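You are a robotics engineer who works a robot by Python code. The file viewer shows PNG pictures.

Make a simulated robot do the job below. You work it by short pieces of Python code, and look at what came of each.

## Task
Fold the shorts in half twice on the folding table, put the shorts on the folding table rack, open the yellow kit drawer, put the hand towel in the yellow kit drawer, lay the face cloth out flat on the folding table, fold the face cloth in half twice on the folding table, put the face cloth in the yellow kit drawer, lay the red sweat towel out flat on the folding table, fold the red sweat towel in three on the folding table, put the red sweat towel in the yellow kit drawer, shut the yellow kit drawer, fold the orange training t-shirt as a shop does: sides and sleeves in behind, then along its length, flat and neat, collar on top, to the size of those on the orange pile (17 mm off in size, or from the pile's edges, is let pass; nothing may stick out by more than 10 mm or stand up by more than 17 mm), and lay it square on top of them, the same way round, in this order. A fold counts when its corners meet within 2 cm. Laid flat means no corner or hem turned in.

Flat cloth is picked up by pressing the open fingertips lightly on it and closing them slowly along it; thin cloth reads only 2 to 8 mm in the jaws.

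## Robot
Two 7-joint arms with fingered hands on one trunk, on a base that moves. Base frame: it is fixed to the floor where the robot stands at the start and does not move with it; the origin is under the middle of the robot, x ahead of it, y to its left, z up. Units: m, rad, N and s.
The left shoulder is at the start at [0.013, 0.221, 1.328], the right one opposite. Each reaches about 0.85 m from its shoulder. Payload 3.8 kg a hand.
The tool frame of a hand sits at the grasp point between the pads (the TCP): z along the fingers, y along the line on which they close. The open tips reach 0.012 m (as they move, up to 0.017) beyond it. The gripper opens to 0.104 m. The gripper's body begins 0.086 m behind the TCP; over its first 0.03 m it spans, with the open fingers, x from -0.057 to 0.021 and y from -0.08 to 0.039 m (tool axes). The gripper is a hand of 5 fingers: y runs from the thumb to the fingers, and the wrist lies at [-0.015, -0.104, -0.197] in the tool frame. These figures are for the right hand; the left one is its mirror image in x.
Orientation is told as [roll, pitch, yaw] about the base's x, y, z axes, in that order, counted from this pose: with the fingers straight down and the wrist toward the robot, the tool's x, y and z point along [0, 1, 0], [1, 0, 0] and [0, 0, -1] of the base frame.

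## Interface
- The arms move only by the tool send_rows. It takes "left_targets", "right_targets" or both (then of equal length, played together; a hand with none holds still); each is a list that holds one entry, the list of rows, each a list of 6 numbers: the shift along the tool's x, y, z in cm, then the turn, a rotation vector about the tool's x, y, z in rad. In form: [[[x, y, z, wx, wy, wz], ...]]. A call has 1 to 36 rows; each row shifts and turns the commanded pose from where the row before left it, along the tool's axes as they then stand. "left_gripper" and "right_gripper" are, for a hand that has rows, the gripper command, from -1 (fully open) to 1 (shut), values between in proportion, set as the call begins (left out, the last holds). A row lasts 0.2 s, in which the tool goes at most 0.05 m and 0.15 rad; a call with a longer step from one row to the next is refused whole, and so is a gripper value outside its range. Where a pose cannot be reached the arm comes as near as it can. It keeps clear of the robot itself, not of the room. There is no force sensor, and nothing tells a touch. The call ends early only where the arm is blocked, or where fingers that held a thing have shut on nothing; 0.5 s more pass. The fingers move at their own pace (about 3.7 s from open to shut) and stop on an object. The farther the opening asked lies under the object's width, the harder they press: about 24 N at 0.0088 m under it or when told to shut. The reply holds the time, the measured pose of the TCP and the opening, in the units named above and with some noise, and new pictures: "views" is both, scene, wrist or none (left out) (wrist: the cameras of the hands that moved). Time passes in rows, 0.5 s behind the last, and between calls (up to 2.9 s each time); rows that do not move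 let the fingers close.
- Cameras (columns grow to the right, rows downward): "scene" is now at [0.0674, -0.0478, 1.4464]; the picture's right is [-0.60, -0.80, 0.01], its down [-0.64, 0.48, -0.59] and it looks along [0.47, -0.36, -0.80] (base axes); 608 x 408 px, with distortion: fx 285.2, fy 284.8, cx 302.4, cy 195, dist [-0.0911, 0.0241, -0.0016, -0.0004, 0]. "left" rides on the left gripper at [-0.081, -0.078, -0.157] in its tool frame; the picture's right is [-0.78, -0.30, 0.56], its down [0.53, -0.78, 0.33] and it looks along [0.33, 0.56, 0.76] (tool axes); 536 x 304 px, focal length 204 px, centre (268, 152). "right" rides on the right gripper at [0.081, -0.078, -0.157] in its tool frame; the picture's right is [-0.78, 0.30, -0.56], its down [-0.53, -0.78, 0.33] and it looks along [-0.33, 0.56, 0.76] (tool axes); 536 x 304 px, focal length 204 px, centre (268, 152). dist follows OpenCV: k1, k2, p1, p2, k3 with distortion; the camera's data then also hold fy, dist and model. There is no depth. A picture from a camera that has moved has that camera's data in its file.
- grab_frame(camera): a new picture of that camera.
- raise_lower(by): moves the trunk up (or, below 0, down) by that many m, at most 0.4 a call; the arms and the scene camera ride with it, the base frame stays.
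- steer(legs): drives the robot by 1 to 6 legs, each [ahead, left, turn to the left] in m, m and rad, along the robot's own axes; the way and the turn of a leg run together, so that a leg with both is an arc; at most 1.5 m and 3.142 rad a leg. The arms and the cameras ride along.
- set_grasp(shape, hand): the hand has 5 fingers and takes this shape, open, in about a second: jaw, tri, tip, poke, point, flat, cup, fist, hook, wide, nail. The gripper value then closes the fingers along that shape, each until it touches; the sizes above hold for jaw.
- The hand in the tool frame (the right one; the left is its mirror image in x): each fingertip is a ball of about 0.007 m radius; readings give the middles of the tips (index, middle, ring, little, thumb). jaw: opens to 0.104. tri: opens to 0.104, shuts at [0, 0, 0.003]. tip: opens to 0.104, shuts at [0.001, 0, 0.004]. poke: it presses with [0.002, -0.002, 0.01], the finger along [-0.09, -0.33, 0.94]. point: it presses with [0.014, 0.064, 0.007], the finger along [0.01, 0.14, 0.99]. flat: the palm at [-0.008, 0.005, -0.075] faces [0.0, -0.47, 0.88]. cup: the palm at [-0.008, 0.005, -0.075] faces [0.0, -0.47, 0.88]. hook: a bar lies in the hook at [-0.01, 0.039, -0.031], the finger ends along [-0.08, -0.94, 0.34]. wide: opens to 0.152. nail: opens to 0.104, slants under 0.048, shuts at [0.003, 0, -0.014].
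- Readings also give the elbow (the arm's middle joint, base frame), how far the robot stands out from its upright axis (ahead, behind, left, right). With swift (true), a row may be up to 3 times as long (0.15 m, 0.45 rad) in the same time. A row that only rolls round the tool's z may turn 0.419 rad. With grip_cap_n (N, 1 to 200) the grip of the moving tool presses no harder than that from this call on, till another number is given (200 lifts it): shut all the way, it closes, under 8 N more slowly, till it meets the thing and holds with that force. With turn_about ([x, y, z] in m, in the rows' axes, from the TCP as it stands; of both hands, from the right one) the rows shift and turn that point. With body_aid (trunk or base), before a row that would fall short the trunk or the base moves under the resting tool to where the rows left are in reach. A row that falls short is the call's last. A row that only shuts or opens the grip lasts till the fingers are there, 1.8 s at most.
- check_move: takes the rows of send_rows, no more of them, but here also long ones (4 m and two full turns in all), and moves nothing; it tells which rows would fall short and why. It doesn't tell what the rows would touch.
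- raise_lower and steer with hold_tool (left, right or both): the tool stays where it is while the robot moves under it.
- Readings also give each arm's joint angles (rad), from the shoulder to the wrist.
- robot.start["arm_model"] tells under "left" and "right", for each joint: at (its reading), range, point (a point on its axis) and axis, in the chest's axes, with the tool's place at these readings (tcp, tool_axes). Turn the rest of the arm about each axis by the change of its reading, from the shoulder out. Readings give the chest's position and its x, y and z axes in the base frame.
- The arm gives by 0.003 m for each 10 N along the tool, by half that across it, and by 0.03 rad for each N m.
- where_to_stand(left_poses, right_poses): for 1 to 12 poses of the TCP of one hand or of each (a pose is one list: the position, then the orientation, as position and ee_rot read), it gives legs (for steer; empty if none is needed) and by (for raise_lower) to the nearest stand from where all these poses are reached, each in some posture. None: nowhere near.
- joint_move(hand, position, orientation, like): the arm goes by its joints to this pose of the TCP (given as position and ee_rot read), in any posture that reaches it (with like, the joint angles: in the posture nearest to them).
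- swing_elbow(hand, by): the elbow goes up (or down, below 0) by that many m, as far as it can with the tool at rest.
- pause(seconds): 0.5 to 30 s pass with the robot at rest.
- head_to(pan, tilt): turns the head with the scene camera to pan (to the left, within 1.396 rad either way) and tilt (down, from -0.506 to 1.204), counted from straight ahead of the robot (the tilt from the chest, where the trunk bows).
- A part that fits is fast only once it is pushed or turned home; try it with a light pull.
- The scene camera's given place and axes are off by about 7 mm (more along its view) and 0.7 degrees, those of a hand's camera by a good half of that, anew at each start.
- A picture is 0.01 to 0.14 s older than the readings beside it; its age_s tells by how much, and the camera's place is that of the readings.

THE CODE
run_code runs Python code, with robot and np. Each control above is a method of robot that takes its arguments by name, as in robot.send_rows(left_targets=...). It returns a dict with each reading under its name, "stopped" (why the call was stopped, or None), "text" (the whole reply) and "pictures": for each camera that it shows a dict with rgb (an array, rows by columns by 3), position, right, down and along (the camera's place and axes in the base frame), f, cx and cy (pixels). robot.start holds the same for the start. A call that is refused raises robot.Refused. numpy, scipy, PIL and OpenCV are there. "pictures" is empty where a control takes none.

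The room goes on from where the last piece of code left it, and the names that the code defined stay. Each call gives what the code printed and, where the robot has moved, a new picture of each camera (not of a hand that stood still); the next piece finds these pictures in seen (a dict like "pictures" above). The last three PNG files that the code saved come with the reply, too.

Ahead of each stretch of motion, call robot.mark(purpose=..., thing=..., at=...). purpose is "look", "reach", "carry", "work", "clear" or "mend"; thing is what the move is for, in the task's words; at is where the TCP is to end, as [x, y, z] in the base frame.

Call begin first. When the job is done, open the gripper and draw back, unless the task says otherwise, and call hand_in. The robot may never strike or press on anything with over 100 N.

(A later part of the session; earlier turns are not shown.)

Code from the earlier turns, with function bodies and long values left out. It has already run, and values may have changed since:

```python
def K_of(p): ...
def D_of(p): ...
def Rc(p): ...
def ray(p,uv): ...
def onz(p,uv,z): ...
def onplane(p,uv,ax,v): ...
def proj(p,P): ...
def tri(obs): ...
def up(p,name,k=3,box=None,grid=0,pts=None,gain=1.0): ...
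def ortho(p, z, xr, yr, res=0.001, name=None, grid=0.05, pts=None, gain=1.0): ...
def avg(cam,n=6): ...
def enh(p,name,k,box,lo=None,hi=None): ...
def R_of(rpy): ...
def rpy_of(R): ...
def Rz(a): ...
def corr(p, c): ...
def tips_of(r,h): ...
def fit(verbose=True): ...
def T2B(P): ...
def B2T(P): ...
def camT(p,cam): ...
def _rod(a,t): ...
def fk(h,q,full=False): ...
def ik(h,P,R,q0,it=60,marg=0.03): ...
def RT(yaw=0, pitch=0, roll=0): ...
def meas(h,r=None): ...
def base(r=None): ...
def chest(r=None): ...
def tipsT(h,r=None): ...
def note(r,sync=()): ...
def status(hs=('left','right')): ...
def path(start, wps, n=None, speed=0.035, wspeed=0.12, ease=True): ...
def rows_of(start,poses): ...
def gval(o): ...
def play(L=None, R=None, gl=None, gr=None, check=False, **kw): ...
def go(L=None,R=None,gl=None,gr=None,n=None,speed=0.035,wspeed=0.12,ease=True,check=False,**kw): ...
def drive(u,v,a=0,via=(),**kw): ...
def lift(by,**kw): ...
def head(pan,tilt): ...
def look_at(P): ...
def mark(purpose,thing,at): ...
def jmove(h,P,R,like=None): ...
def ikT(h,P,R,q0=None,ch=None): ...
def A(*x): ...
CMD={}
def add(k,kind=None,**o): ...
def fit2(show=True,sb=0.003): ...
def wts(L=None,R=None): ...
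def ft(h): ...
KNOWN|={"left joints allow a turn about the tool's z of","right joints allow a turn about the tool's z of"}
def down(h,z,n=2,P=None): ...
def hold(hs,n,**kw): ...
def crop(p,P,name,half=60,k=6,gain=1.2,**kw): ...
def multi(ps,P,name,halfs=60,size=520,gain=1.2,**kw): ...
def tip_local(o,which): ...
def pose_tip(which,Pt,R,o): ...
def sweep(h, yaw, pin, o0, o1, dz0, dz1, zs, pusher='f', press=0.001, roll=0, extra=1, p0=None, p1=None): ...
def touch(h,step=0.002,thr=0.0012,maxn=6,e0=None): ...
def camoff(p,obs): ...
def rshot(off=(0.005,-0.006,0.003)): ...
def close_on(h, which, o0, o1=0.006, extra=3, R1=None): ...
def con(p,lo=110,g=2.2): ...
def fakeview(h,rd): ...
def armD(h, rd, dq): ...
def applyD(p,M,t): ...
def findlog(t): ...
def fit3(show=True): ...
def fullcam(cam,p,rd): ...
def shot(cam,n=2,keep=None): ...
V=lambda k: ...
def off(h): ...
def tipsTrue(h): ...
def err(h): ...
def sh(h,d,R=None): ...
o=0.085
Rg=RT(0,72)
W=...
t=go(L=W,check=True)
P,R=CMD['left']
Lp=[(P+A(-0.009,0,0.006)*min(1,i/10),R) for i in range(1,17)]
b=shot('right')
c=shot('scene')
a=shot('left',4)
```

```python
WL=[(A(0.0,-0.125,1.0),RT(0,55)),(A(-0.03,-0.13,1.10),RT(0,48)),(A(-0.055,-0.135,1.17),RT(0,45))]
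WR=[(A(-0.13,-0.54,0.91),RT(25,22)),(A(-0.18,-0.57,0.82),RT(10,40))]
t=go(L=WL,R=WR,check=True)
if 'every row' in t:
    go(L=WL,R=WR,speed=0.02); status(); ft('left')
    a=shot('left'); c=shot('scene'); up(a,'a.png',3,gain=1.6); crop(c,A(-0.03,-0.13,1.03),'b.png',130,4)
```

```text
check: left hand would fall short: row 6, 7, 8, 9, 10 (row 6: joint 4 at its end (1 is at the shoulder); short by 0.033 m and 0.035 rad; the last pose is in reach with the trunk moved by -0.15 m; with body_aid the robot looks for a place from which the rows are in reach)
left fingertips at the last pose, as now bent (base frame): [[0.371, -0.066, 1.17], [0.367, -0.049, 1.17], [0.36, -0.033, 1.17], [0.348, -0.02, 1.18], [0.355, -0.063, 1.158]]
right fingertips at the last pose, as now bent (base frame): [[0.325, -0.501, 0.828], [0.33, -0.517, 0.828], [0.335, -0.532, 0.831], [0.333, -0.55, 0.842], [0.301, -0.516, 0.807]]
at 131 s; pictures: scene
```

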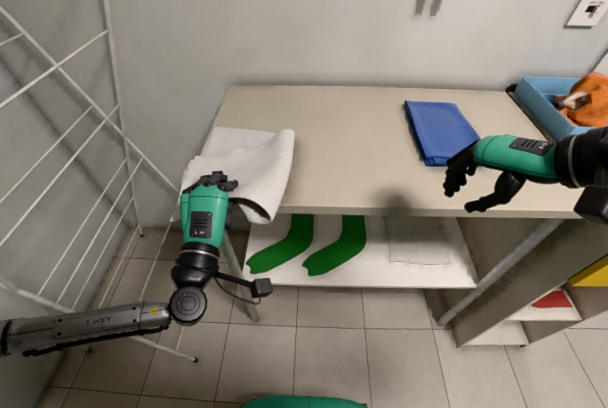

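```python
WL=[(A(0.015,-0.125,1.0),RT(0,55)),(A(0.045,-0.13,1.10),RT(0,48)),(A(0.05,-0.14,1.175),RT(0,45))]
t=go(L=WL,R=WR,check=True)
if 'every row' in t:
    go(L=WL,R=WR,speed=0.02); status(); ft('left')
    a=shot('left'); c=shot('scene'); up(a,'a.png',3,gain=1.6); crop(c,A(0.05,-0.13,1.03),'b.png',130,4)
```

```text
check: every row is in reach
left fingertips at the last pose, as now bent (base frame): [[0.475, -0.054, 1.175], [0.472, -0.037, 1.175], [0.464, -0.021, 1.175], [0.452, -0.007, 1.184], [0.46, -0.051, 1.163]]
right fingertips at the last pose, as now bent (base frame): [[0.325, -0.501, 0.828], [0.33, -0.517, 0.828], [0.335, -0.532, 0.831], [0.333, -0.55, 0.842], [0.301, -0.516, 0.807]]
t 137.7 base [-0.5027 -0.2781 -0.0075] chest [-0.4998 -0.2776  1.1758] trunk [-0.248, 0.208] out [0.57, 0.36, 0.51, 0.58]
  left [ 0.0503 -0.1401  1.1738] err [ 0.2729 -0.1144 -1.2   ] mm [ 0.003 -0.003 -0.002] open 0.0 q [1.307, 0.932, -0.946, 2.295, 0.265, -1.381, 1.147] elb [-0.2708  0.1615  1.116 ]
  right [-0.1801 -0.5696  0.8204] err [-0.149   0.3543  0.4   ] mm [-0.     0.    -0.003] open 0.0208 q [-0.246, 1.7, -0.939, 2.318, 1.789, 1.115, -0.67] elb [-0.444  -0.792   1.1778]
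left open 0.0 tips [[-0.0066, 0.0058, 0.0054], [0.0108, 0.0027, 0.0054], [0.0282, 0.0023, 0.0009], [0.0431, 0.0022, -0.0121], [-0.0005, -0.0126, 0.0045]] lowest [1.1671 1.1649 1.1679 1.177  1.1547]
at 139 s; pictures: scene, right, left, a.png, b.png
```

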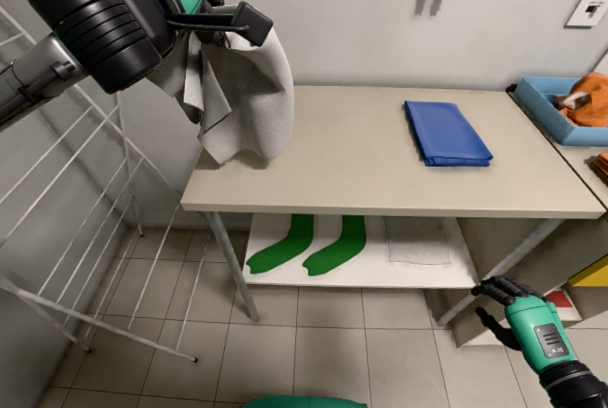

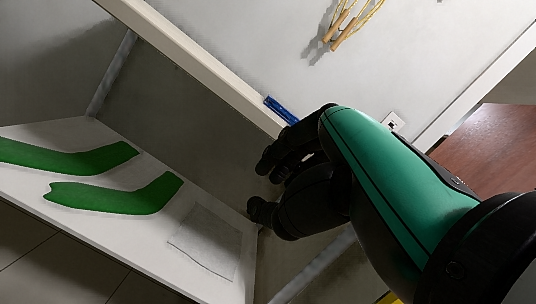

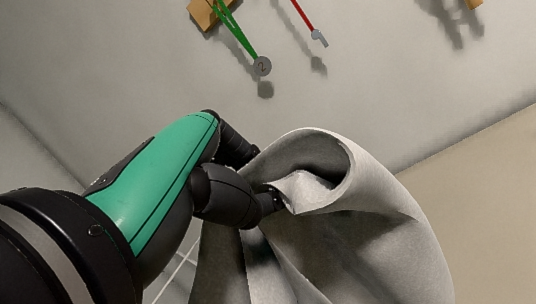

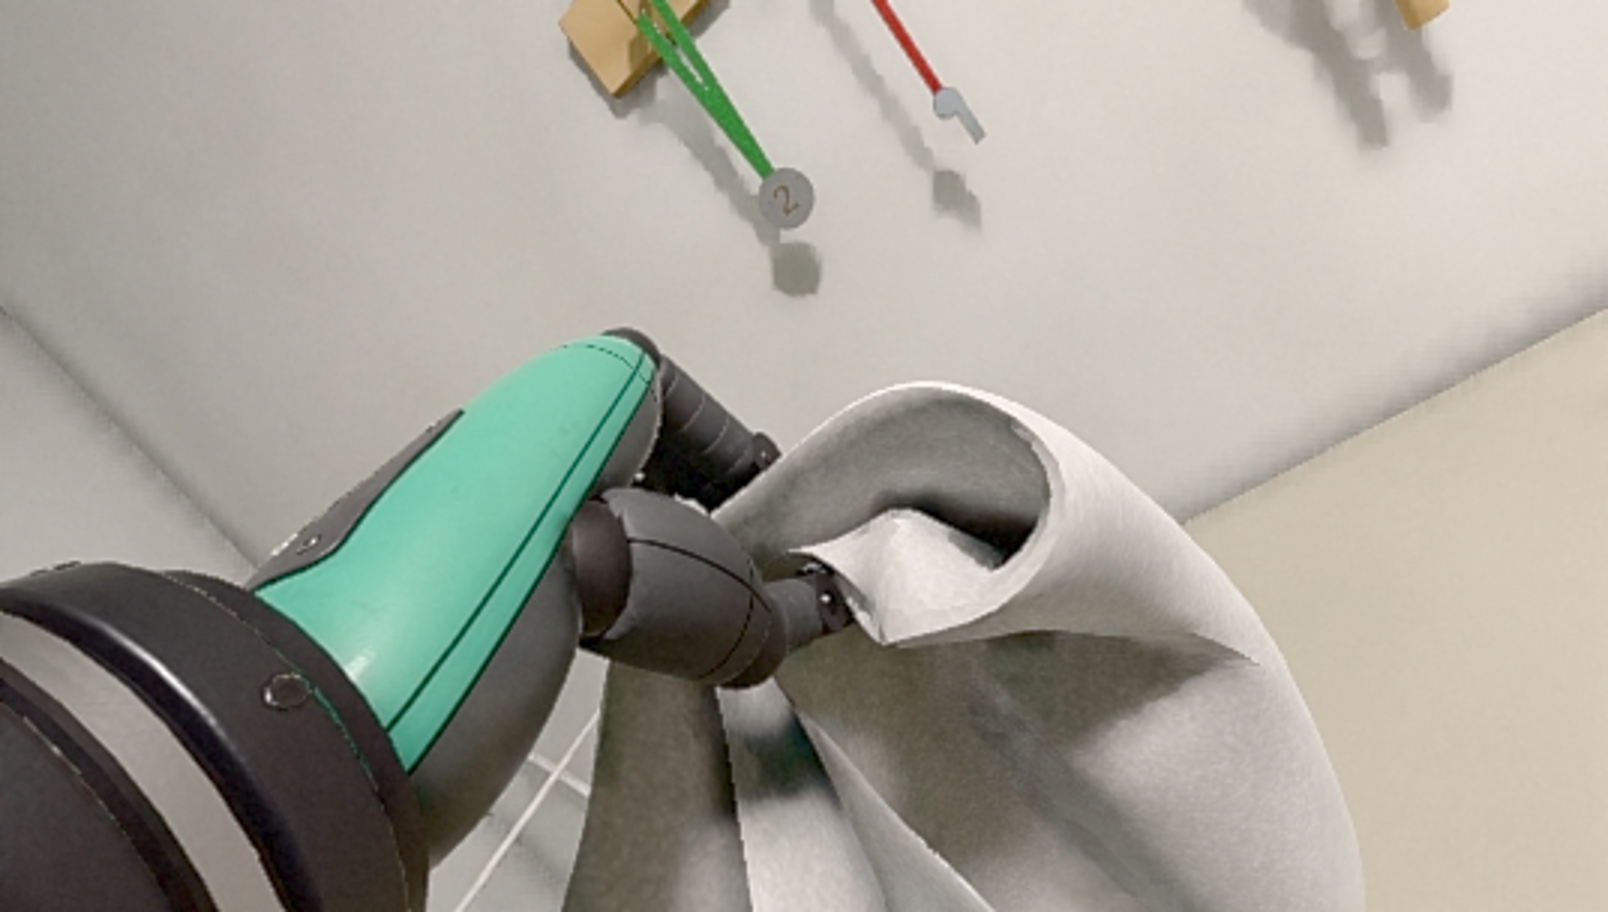

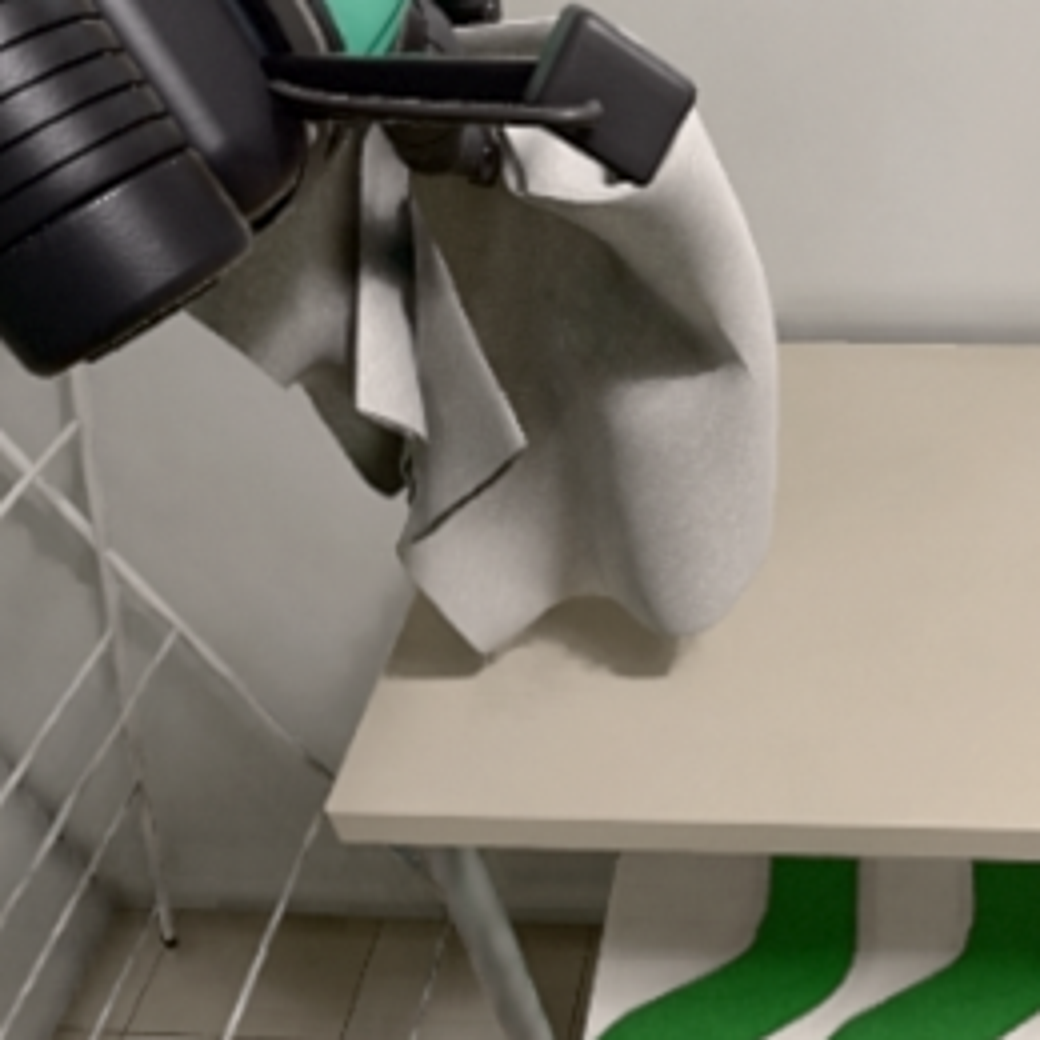

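```python
mark('mend','shorts',[-0.04,-0.22,0.882])
WL=[(A(0.16,-0.17,1.19),RT(0,35)),(A(0.235,-0.19,1.18),RT(0,30))]
WL2=[(A(0.20,-0.195,1.135),RT(0,32)),(A(0.08,-0.21,1.04),RT(0,45)),(A(-0.01,-0.22,0.95),RT(0,60)),(A(-0.04,-0.22,0.90),RT(0,70))]
t=go(L=WL+WL2,check=True)
if 'every row' in t:
    go(L=WL,speed=0.025); go(L=WL2,speed=0.018); status(['left']); ft('left')
    a=shot('left'); c=shot('scene'); up(a,'a.png',3,gain=1.6); crop(c,A(0.05,-0.2,0.88),'b.png',100,5)
```

```text
check: every row is in reach
left fingertips at the last pose, as now bent (base frame): [[0.399, -0.148, 0.903], [0.396, -0.131, 0.901], [0.388, -0.115, 0.901], [0.374, -0.102, 0.905], [0.391, -0.144, 0.885]]
t 148.2 base [-0.5027 -0.2781 -0.0075] chest [-0.5    -0.2775  1.176 ] trunk [-0.248, 0.208] out [0.48, 0.36, 0.45, 0.58]
  left [-0.0401 -0.219   0.8994] err [-0.1262  0.9799 -0.6   ] mm [ 0.003  0.004 -0.005] open 0.0 q [0.75, 0.691, -1.627, 1.988, -1.264, -1.532, 1.841] elb [-0.314  0.105  0.974]
left open 0.0 tips [[-0.0072, 0.006, 0.0042], [0.0108, 0.0027, 0.0054], [0.0282, 0.0023, 0.0009], [0.0431, 0.0022, -0.0121], [-0.0016, -0.0132, 0.0044]] lowest [0.8966 0.8931 0.8943 0.8988 0.8785]
at 148 s; pictures: scene, left, a.png, b.png
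```

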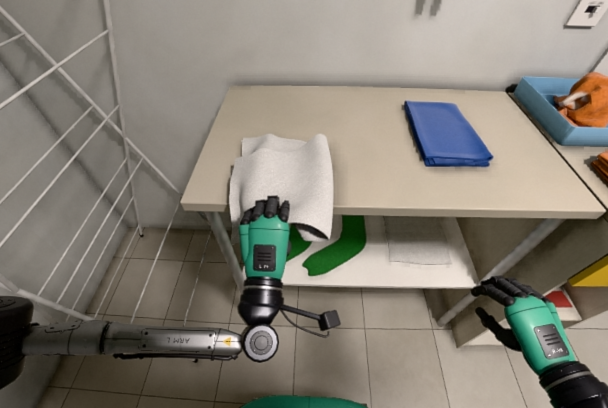

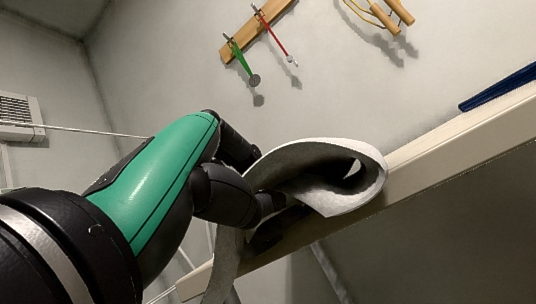

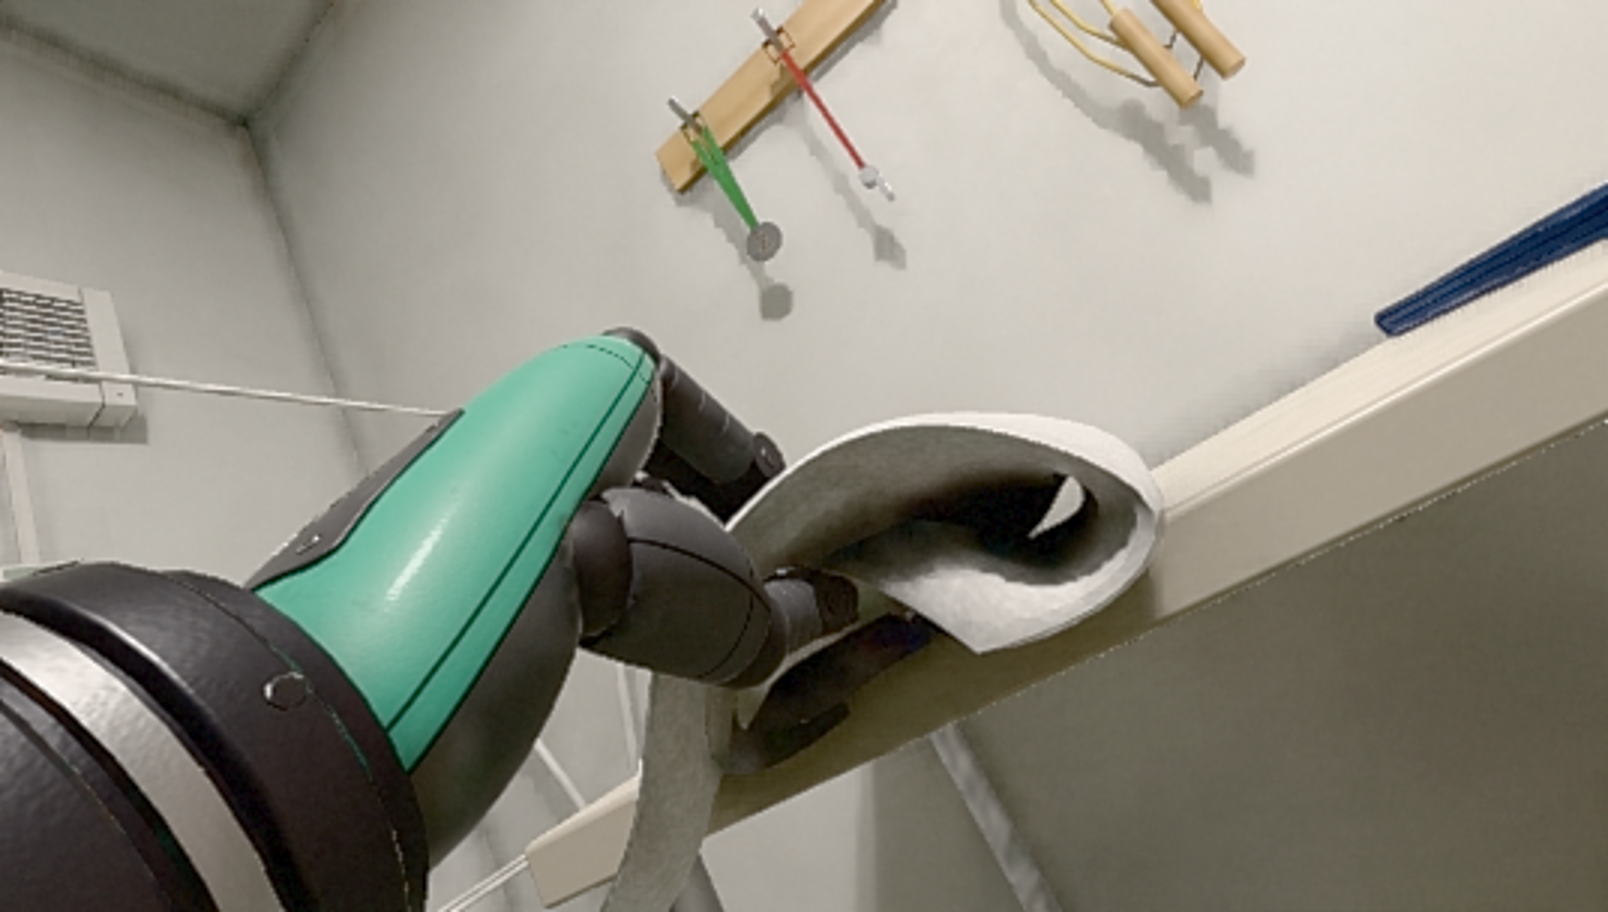

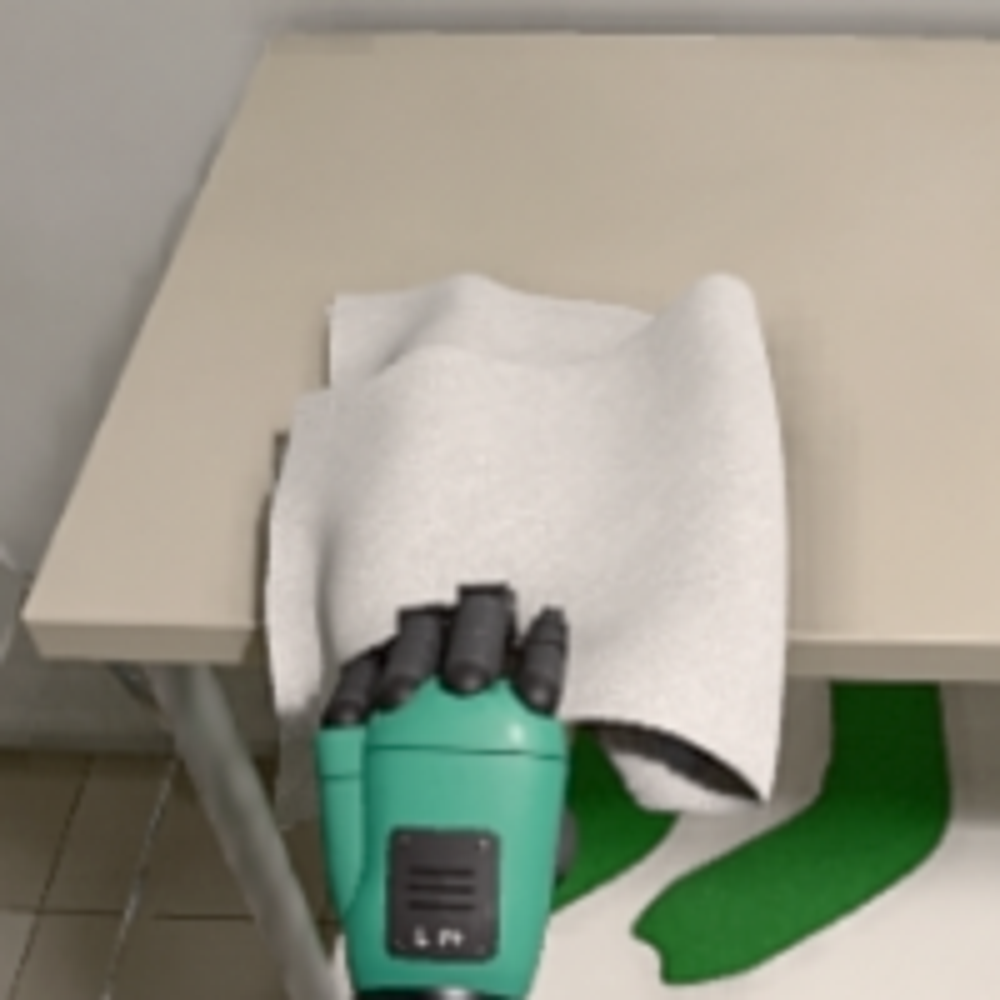

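```python
a=shot('left',4); c=shot('scene',3); up(a,'a.png',8,box=(180,150,400,304),gain=2.6)
ortho(con(c,70,1.6),0.872,(-0.12,0.3),(-0.40,-0.04),res=0.0005,name='b.png',grid=0.02)
```

```text
at 148 s; pictures: a.png, b.png
```

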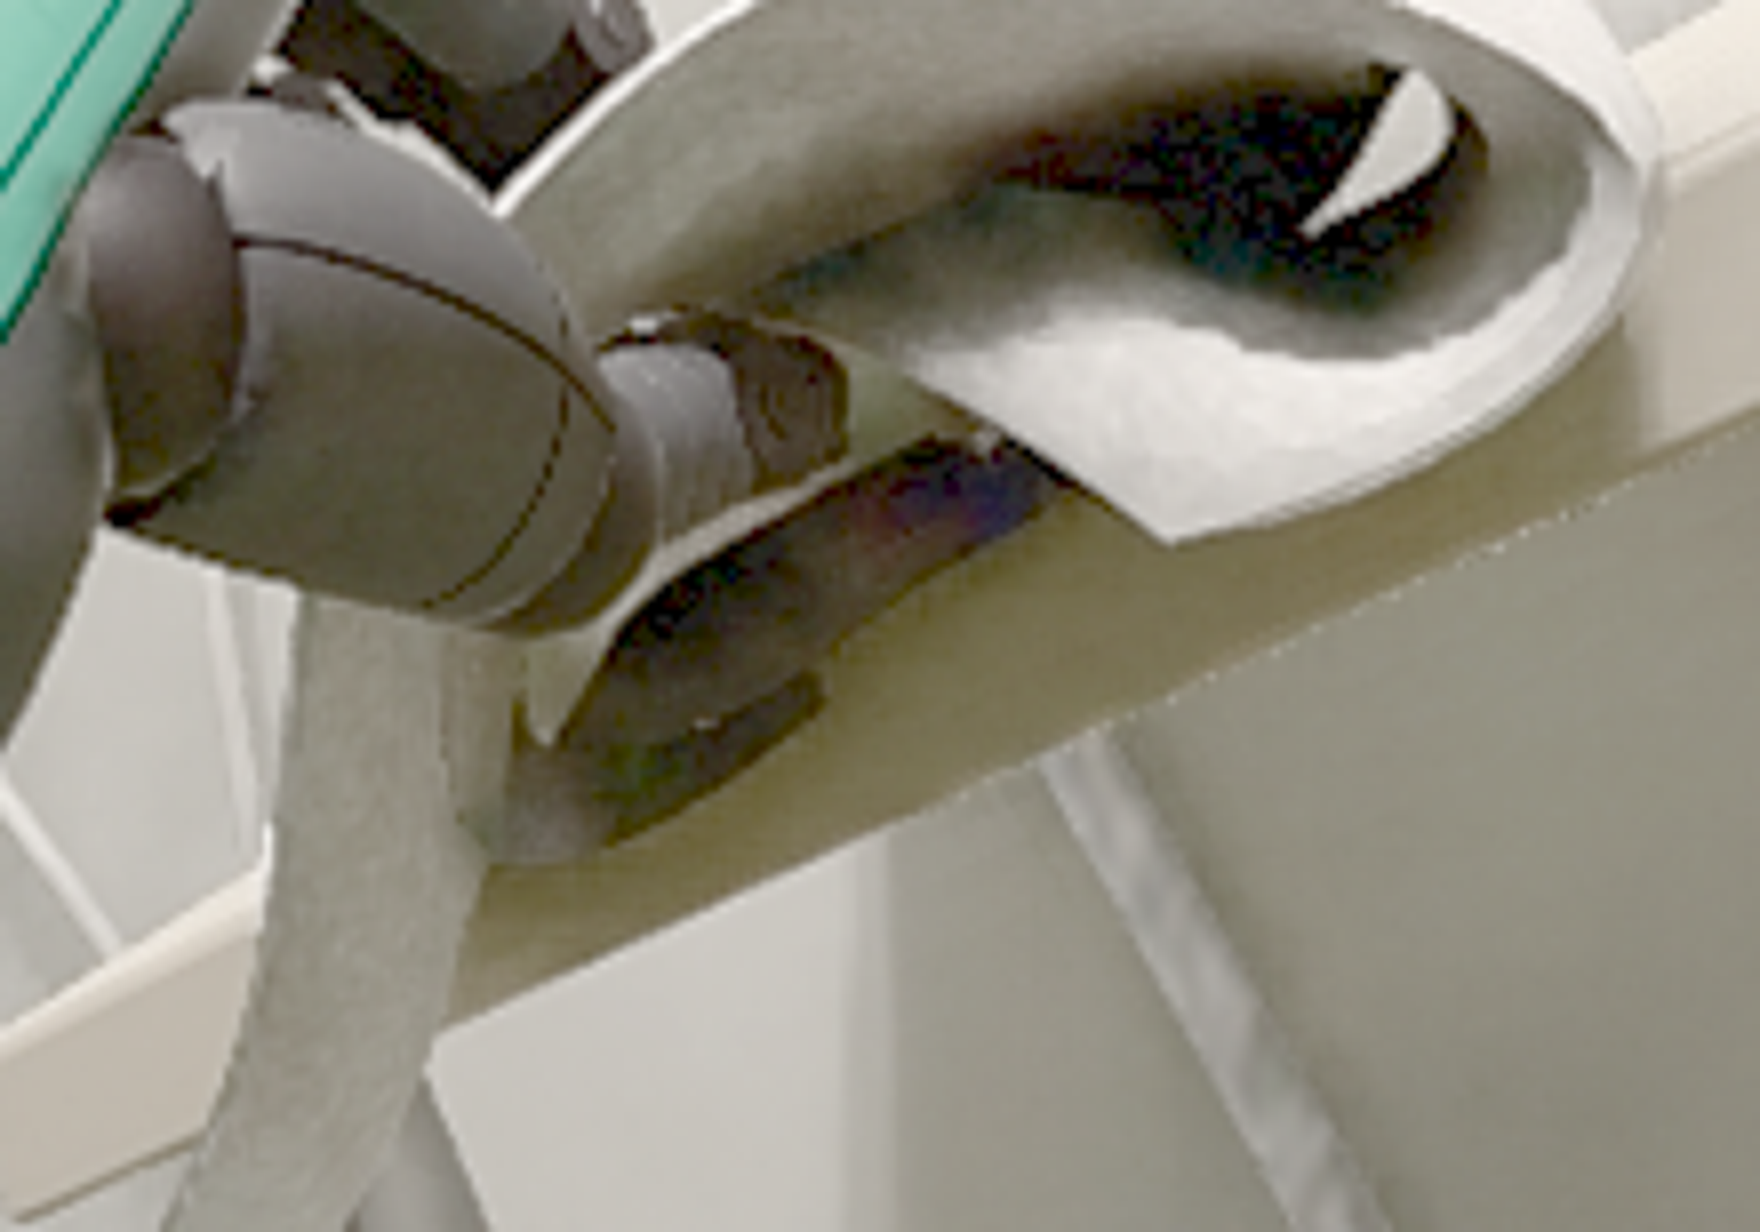

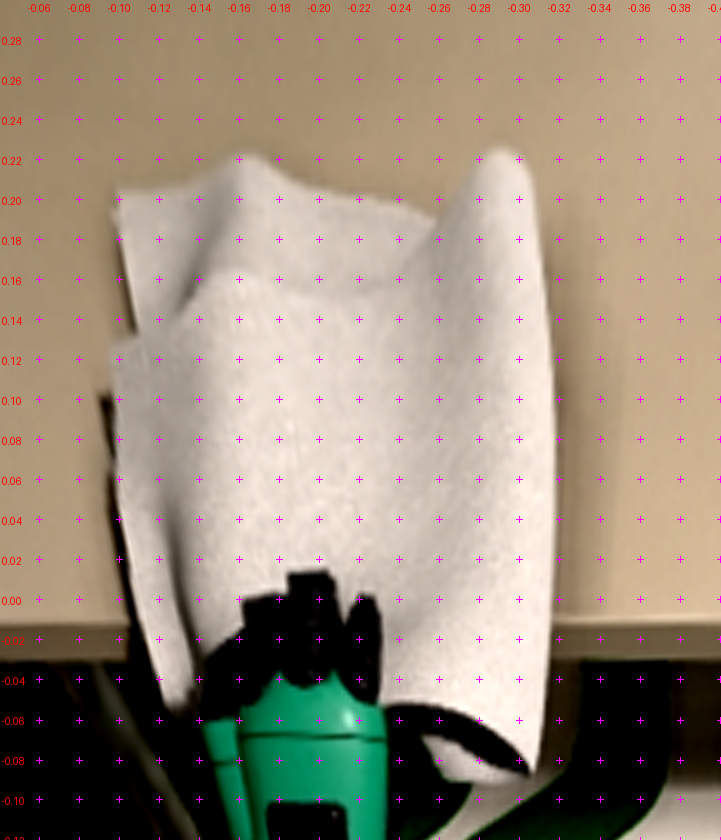

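```python
go(L=[(A(-0.012,-0.225,0.955),RT(0,66))],n=5)
b0=base(); r=drive(b0[0],-0.41,0); status(['left'])
a=shot('left',3); c=shot('scene',3); up(a,'a.png',5,box=(160,110,420,304),gain=2.2)
ortho(con(c,70,1.6),0.872,(-0.12,0.3),(-0.52,-0.08),res=0.0005,name='b.png',grid=0.02)
```

```text
t 151.5 base [-0.5078 -0.4041 -0.0065] chest [-0.5007 -0.4094  1.1761] trunk [-0.248, 0.208] out [0.51, 0.36, 0.45, 0.58]
  left [-0.0136 -0.3525  0.9545] err [0. 0. 0.] mm [0. 0. 0.] open 0.0 q [0.838, 0.716, -1.525, 2.119, -1.056, -1.461, 1.696] elb [-0.3006 -0.018   0.993 ]
at 152 s; pictures: scene, right, left, a.png, b.png
```

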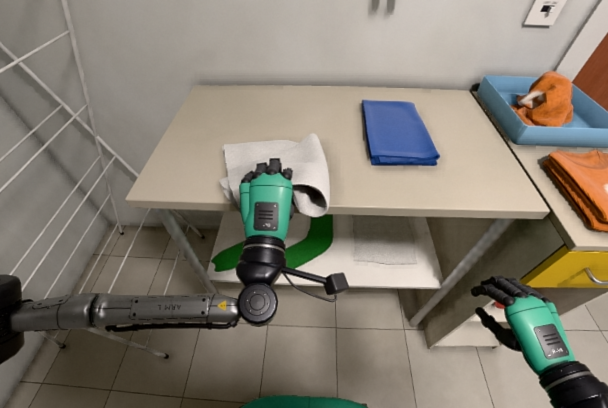

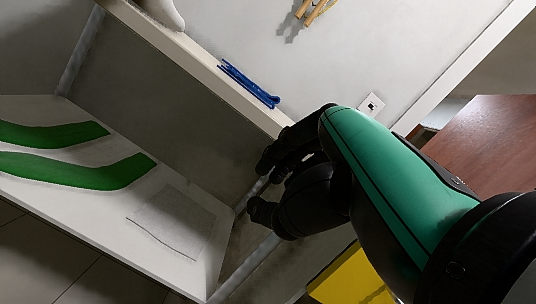

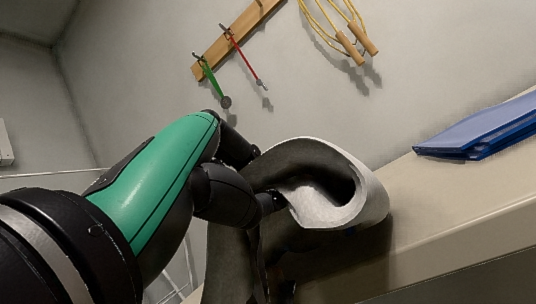

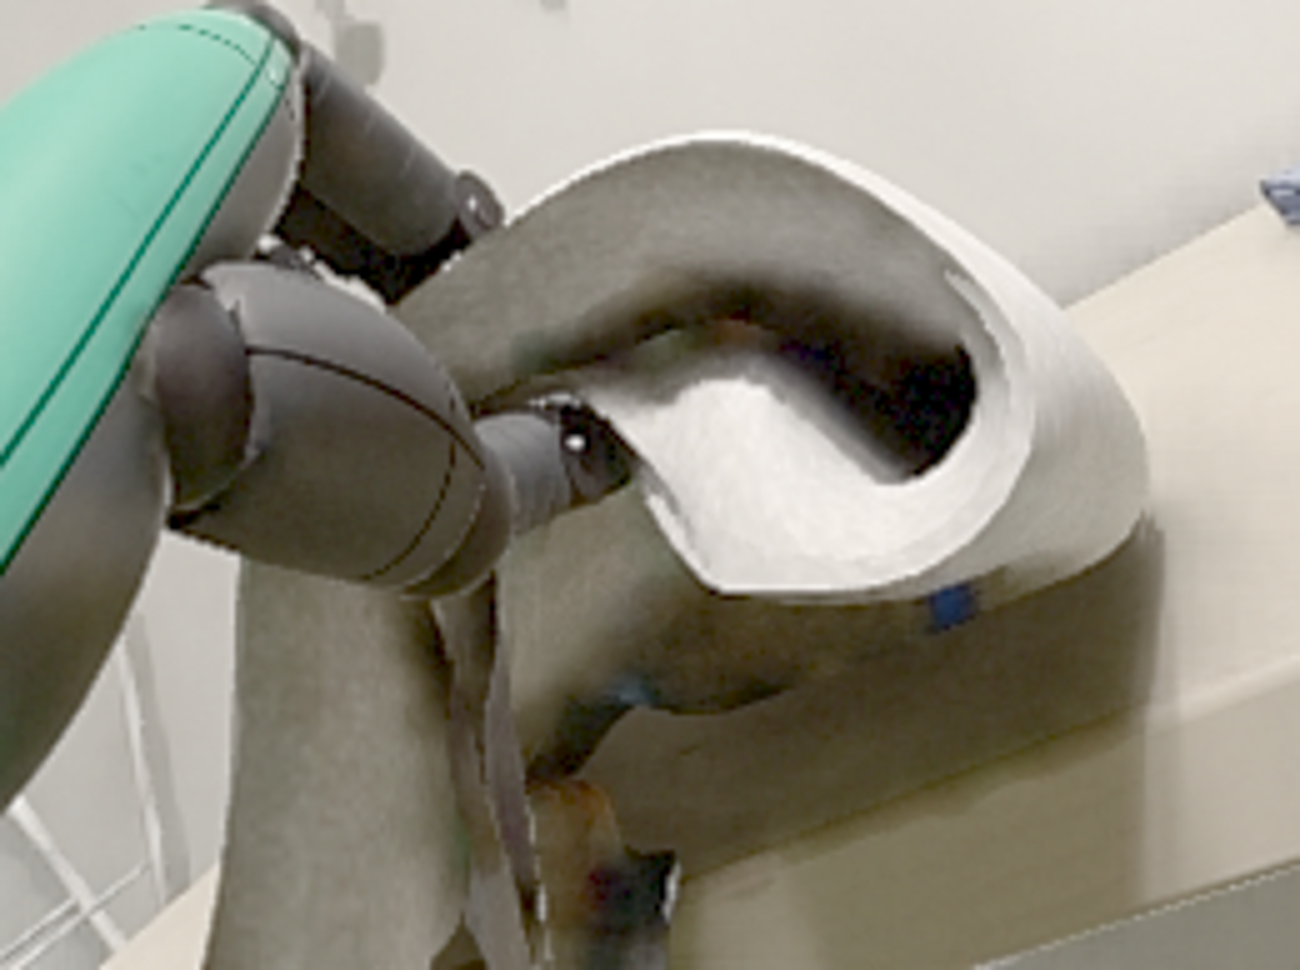

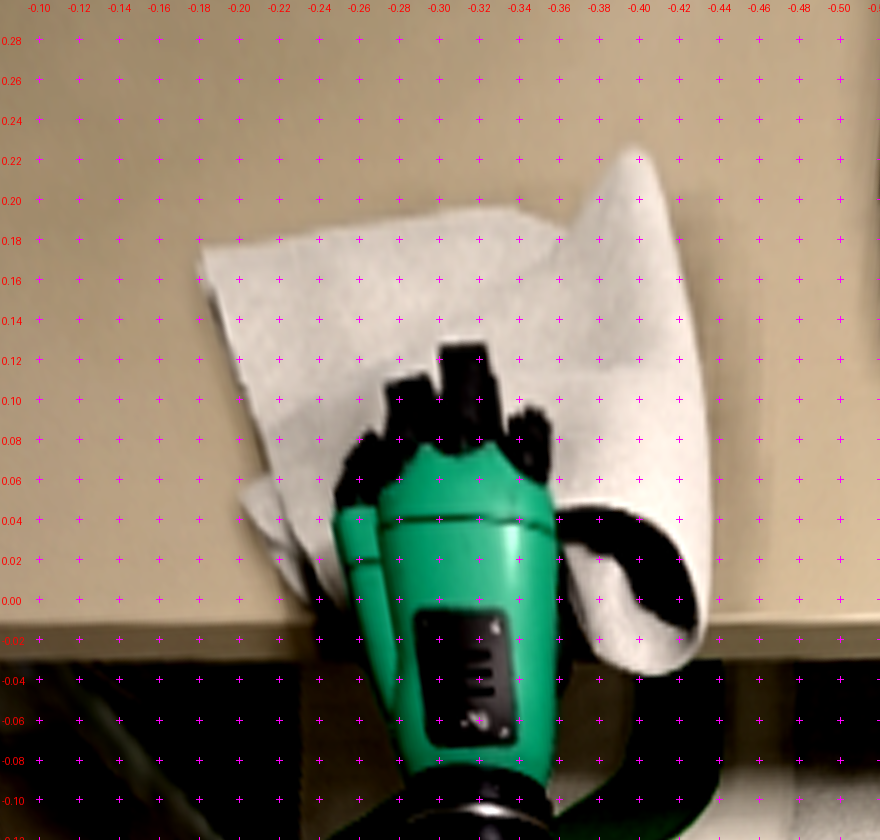

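```python
def elbow(h,by):
    r=note(robot.swing_elbow(hand=h,by=by)); print(h,'elbow',B2T(r[h+'_elbow']),r[h+'_joint angles'],[l for l in r['text'].split('\n') if l.split(':')[0] not in KNOWN])
mark('reach','shorts',[-0.02,-0.42,0.93])
elbow('right',-0.2)
WR=[(A(-0.16,-0.60,0.88),RT(22,55)),(A(-0.125,-0.47,0.935),RT(30,68))]
WL=[(CMD['left'][0]+A(-0.005,0,0),RT(-28,66))]
t=go(L=WL,R=WR,check=True)
if 'every row' in t:
    go(L=WL,R=WR,gr=-1.0,n=14); status()
    a=shot('left',2); b=shot('right',2); c=shot('scene',2); up(b,'a.png',4,box=(60,30,400,304),gain=1.8,grid=20); crop(c,A(0.0,-0.38,0.92),'b.png',80,6,grid=10); up(a,'c.png',3.5,box=(160,100,460,304),gain=2.0,grid=20)
```

```text
right elbow [-0.4854 -0.9209  1.165 ] [1.098, 1.707, -2.224, 2.32, 1.716, 0.965, -0.702] ['right hand out of reach, approached as far as the arm can: row 1']
check: every row is in reach
left fingertips at the last pose, as now bent (base frame): [[0.44, -0.277, 0.958], [0.444, -0.26, 0.956], [0.445, -0.243, 0.955], [0.439, -0.225, 0.961], [0.433, -0.269, 0.941]]
right fingertips at the last pose, as now bent (base frame): [[0.353, -0.392, 0.95], [0.364, -0.405, 0.95], [0.372, -0.418, 0.952], [0.374, -0.438, 0.958], [0.346, -0.405, 0.918]]
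t 158.0 base [-0.5078 -0.4038 -0.0065] chest [-0.5008 -0.4074  1.1752] trunk [-0.248, 0.208] out [0.51, 0.36, 0.52, 0.54]
  left [-0.0188 -0.3509  0.9538] err [-0.2029  1.6061 -0.7   ] mm [ 0.001 -0.003 -0.002] open 0.0 q [0.942, 1.038, -1.569, 2.159, -1.269, -0.902, 2.173] elb [-0.3326  0.0492  1.0531]
  right [-0.1254 -0.4684  0.9348] err [-0.371   1.6283 -0.2   ] mm [-0.002  0.002 -0.003] open 0.098 q [1.065, 1.112, -2.007, 2.33, 1.663, 1.183, -0.965] elb [-0.3452 -0.8788  1.0711]
at 159 s; pictures: scene, right, left, a.png, b.png, c.png
```

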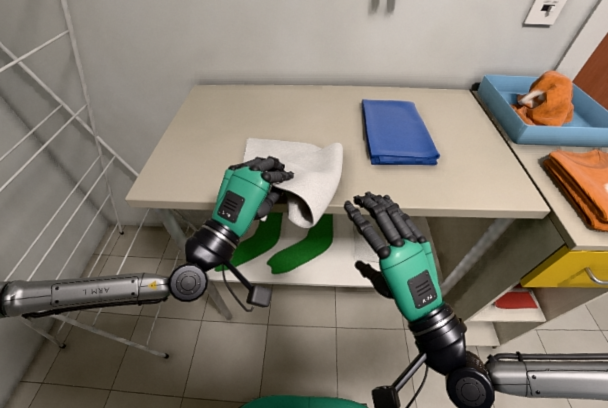

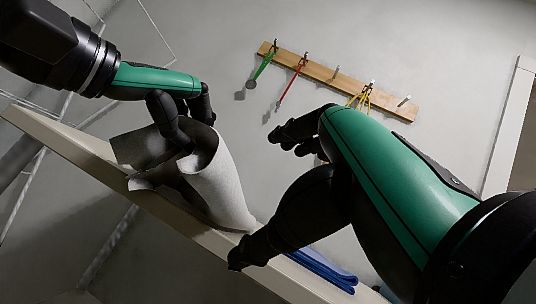

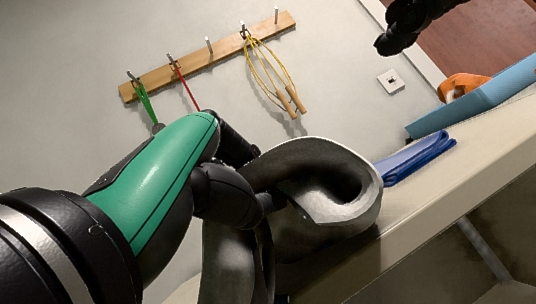

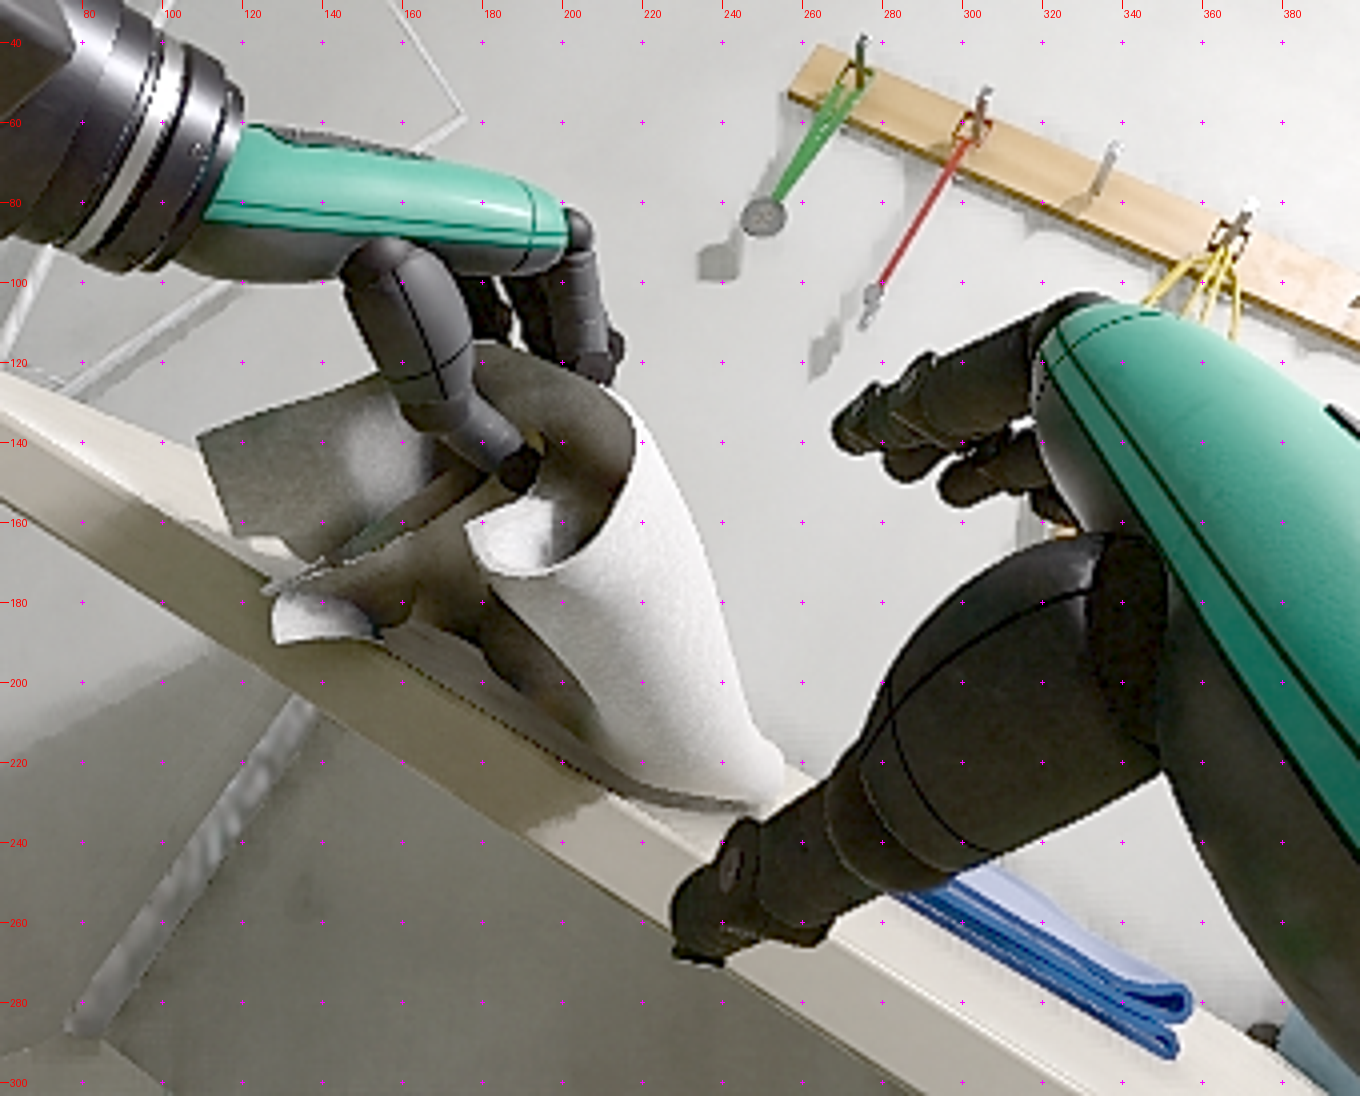

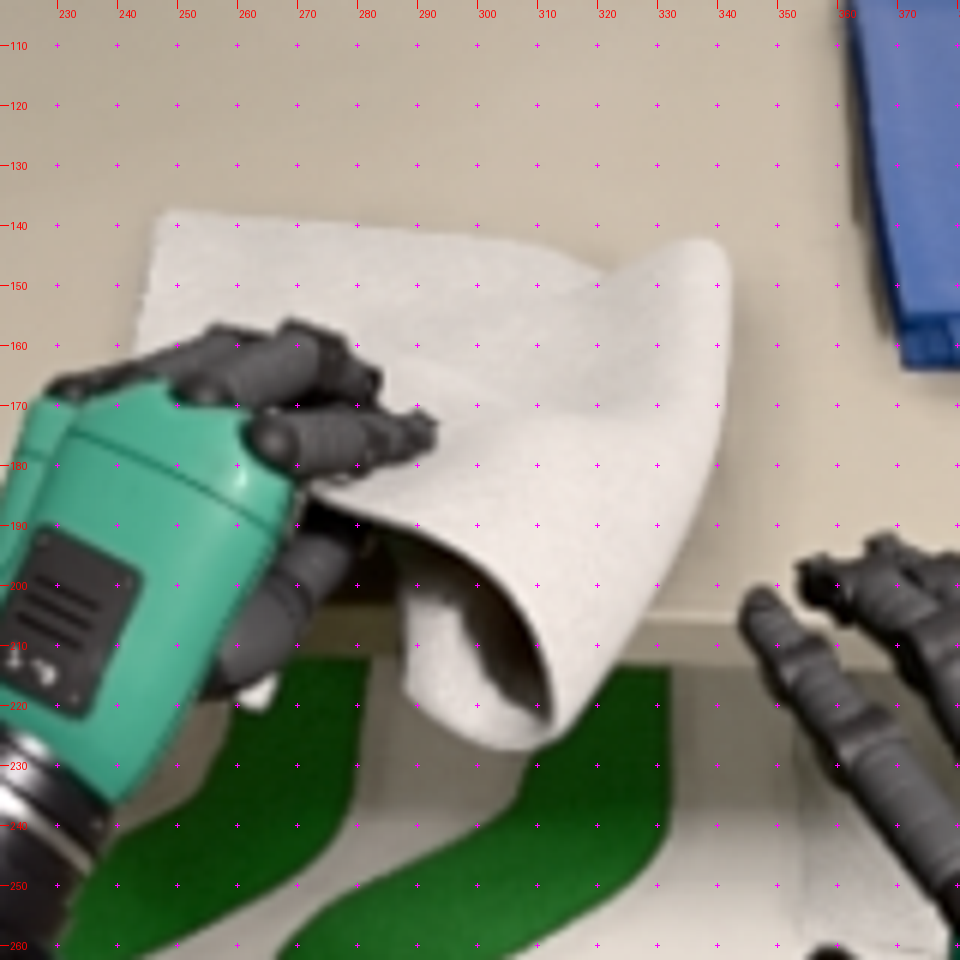

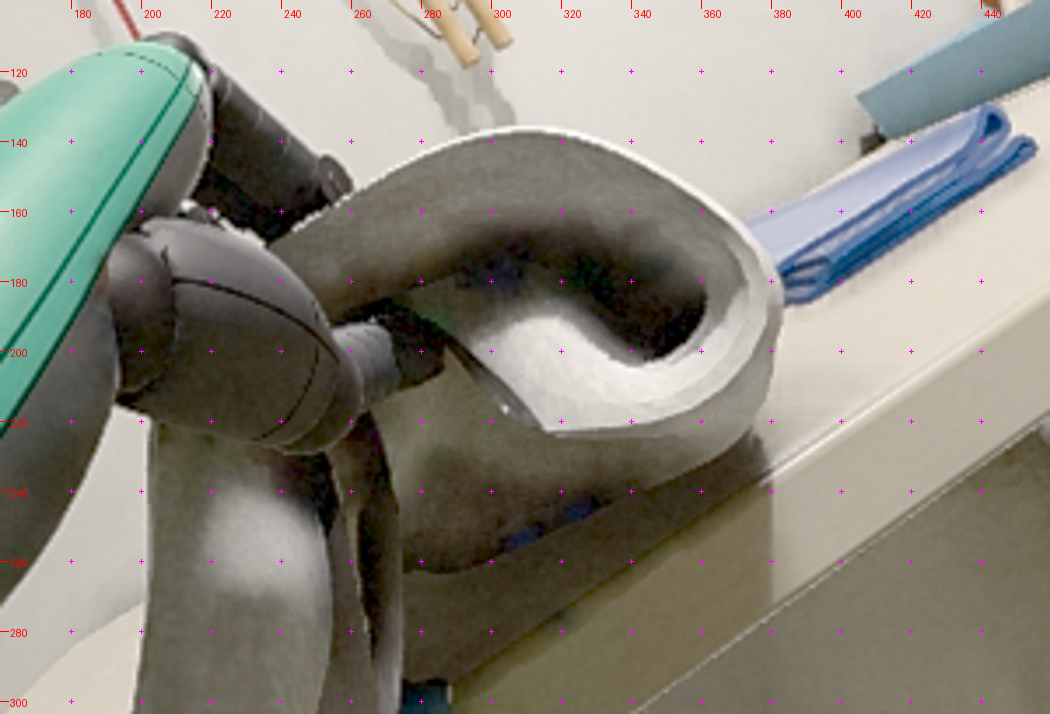

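```python
print('crotch',tri([(a,(315,222.5)),(b,(176,160)),(c,(288,217.5))]))
print('tube right',tri([(a,(381,183)),(b,(215,155)),(c,(312.5,223))]))
print('top arch',tri([(a,(320,137)),(b,(198,119)),(c,(293,193))]))
print('leg tip',tri([(b,(127.5,189.5)),(c,(264,221))]))
print(tipsTrue('left'))
```

```text
crotch (array([-0.0773, -0.3611,  0.9168]), [array([-0.8, -0.9]), array([0.4, 0.6]), array([-0.3,  0.4])])
tube right (array([-0.0985, -0.4033,  0.9313]), [array([ -9.9, -20.2]), array([-7.7,  7.7]), array([-0. ,  0.8])])
top arch (array([-0.0879, -0.3749,  0.9695]), [array([-28.7,  -0.5]), array([10.2,  6.6]), array([1.4, 9.9])])
leg tip (array([-0.0401, -0.3077,  0.8532]), [array([0.9, 0.1]), array([-0.4,  0.3])])
[[-0.0172 -0.3599  0.9562]
 [-0.0092 -0.343   0.9541]
 [-0.0059 -0.3261  0.9531]
 [-0.008  -0.3078  0.9594]
 [-0.0217 -0.3517  0.9386]]
at 159 s; pictures: none, as the robot has not moved
```

```python
WL=[(A(-0.035,-0.375,0.925),RT(-28,68)),(A(-0.043,-0.405,0.89),RT(-28,72)),(A(-0.043,-0.42,0.876),RT(-28,74))]
WR=[(A(-0.145,-0.545,0.875),RT(30,74))]
t=go(L=WL,R=WR,check=True)
if 'every row' in t:
    go(L=WL,R=WR,n=10); status()
    a=shot('left',2); b=shot('right',2); c=shot('scene',2); up(b,'a.png',4.5,box=(60,40,360,260),gain=1.8,grid=20); up(a,'c.png',3.5,box=(160,100,460,304),gain=2.0,grid=20)
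    ortho(con(c,70,1.6),0.872,(-0.12,0.3),(-0.60,-0.2),res=0.0005,name='b.png',grid=0.02)
```

```text
check: every row is in reach
left fingertips at the last pose, as now bent (base frame): [[0.426, -0.348, 0.88], [0.43, -0.33, 0.878], [0.431, -0.314, 0.877], [0.425, -0.295, 0.881], [0.422, -0.341, 0.862]]
right fingertips at the last pose, as now bent (base frame): [[0.353, -0.463, 0.928], [0.365, -0.475, 0.931], [0.373, -0.491, 0.933], [0.368, -0.515, 0.936], [0.331, -0.489, 0.818]]
t 163.9 base [-0.5079 -0.4037 -0.0065] chest [-0.5015 -0.4073  1.176 ] trunk [-0.248, 0.208] out [0.48, 0.36, 0.45, 0.56]
  left [-0.0429 -0.419   0.8767] err [0.0936 0.9513 0.7   ] mm [-0.003  0.001 -0.001] open 0.0 q [0.798, 0.698, -1.667, 1.817, -1.566, -1.14, 2.271] elb [-0.3101 -0.0215  0.981 ]
  right [-0.1456 -0.543   0.8758] err [-0.6302  1.9834  0.8   ] mm [0.001 0.003 0.004] open 0.098 q [0.979, 1.168, -2.115, 2.068, 1.339, 1.393, -0.639] elb [-0.368  -0.8872  1.07  ]
at 165 s; pictures: scene, right, left, a.png, c.png, b.png
```

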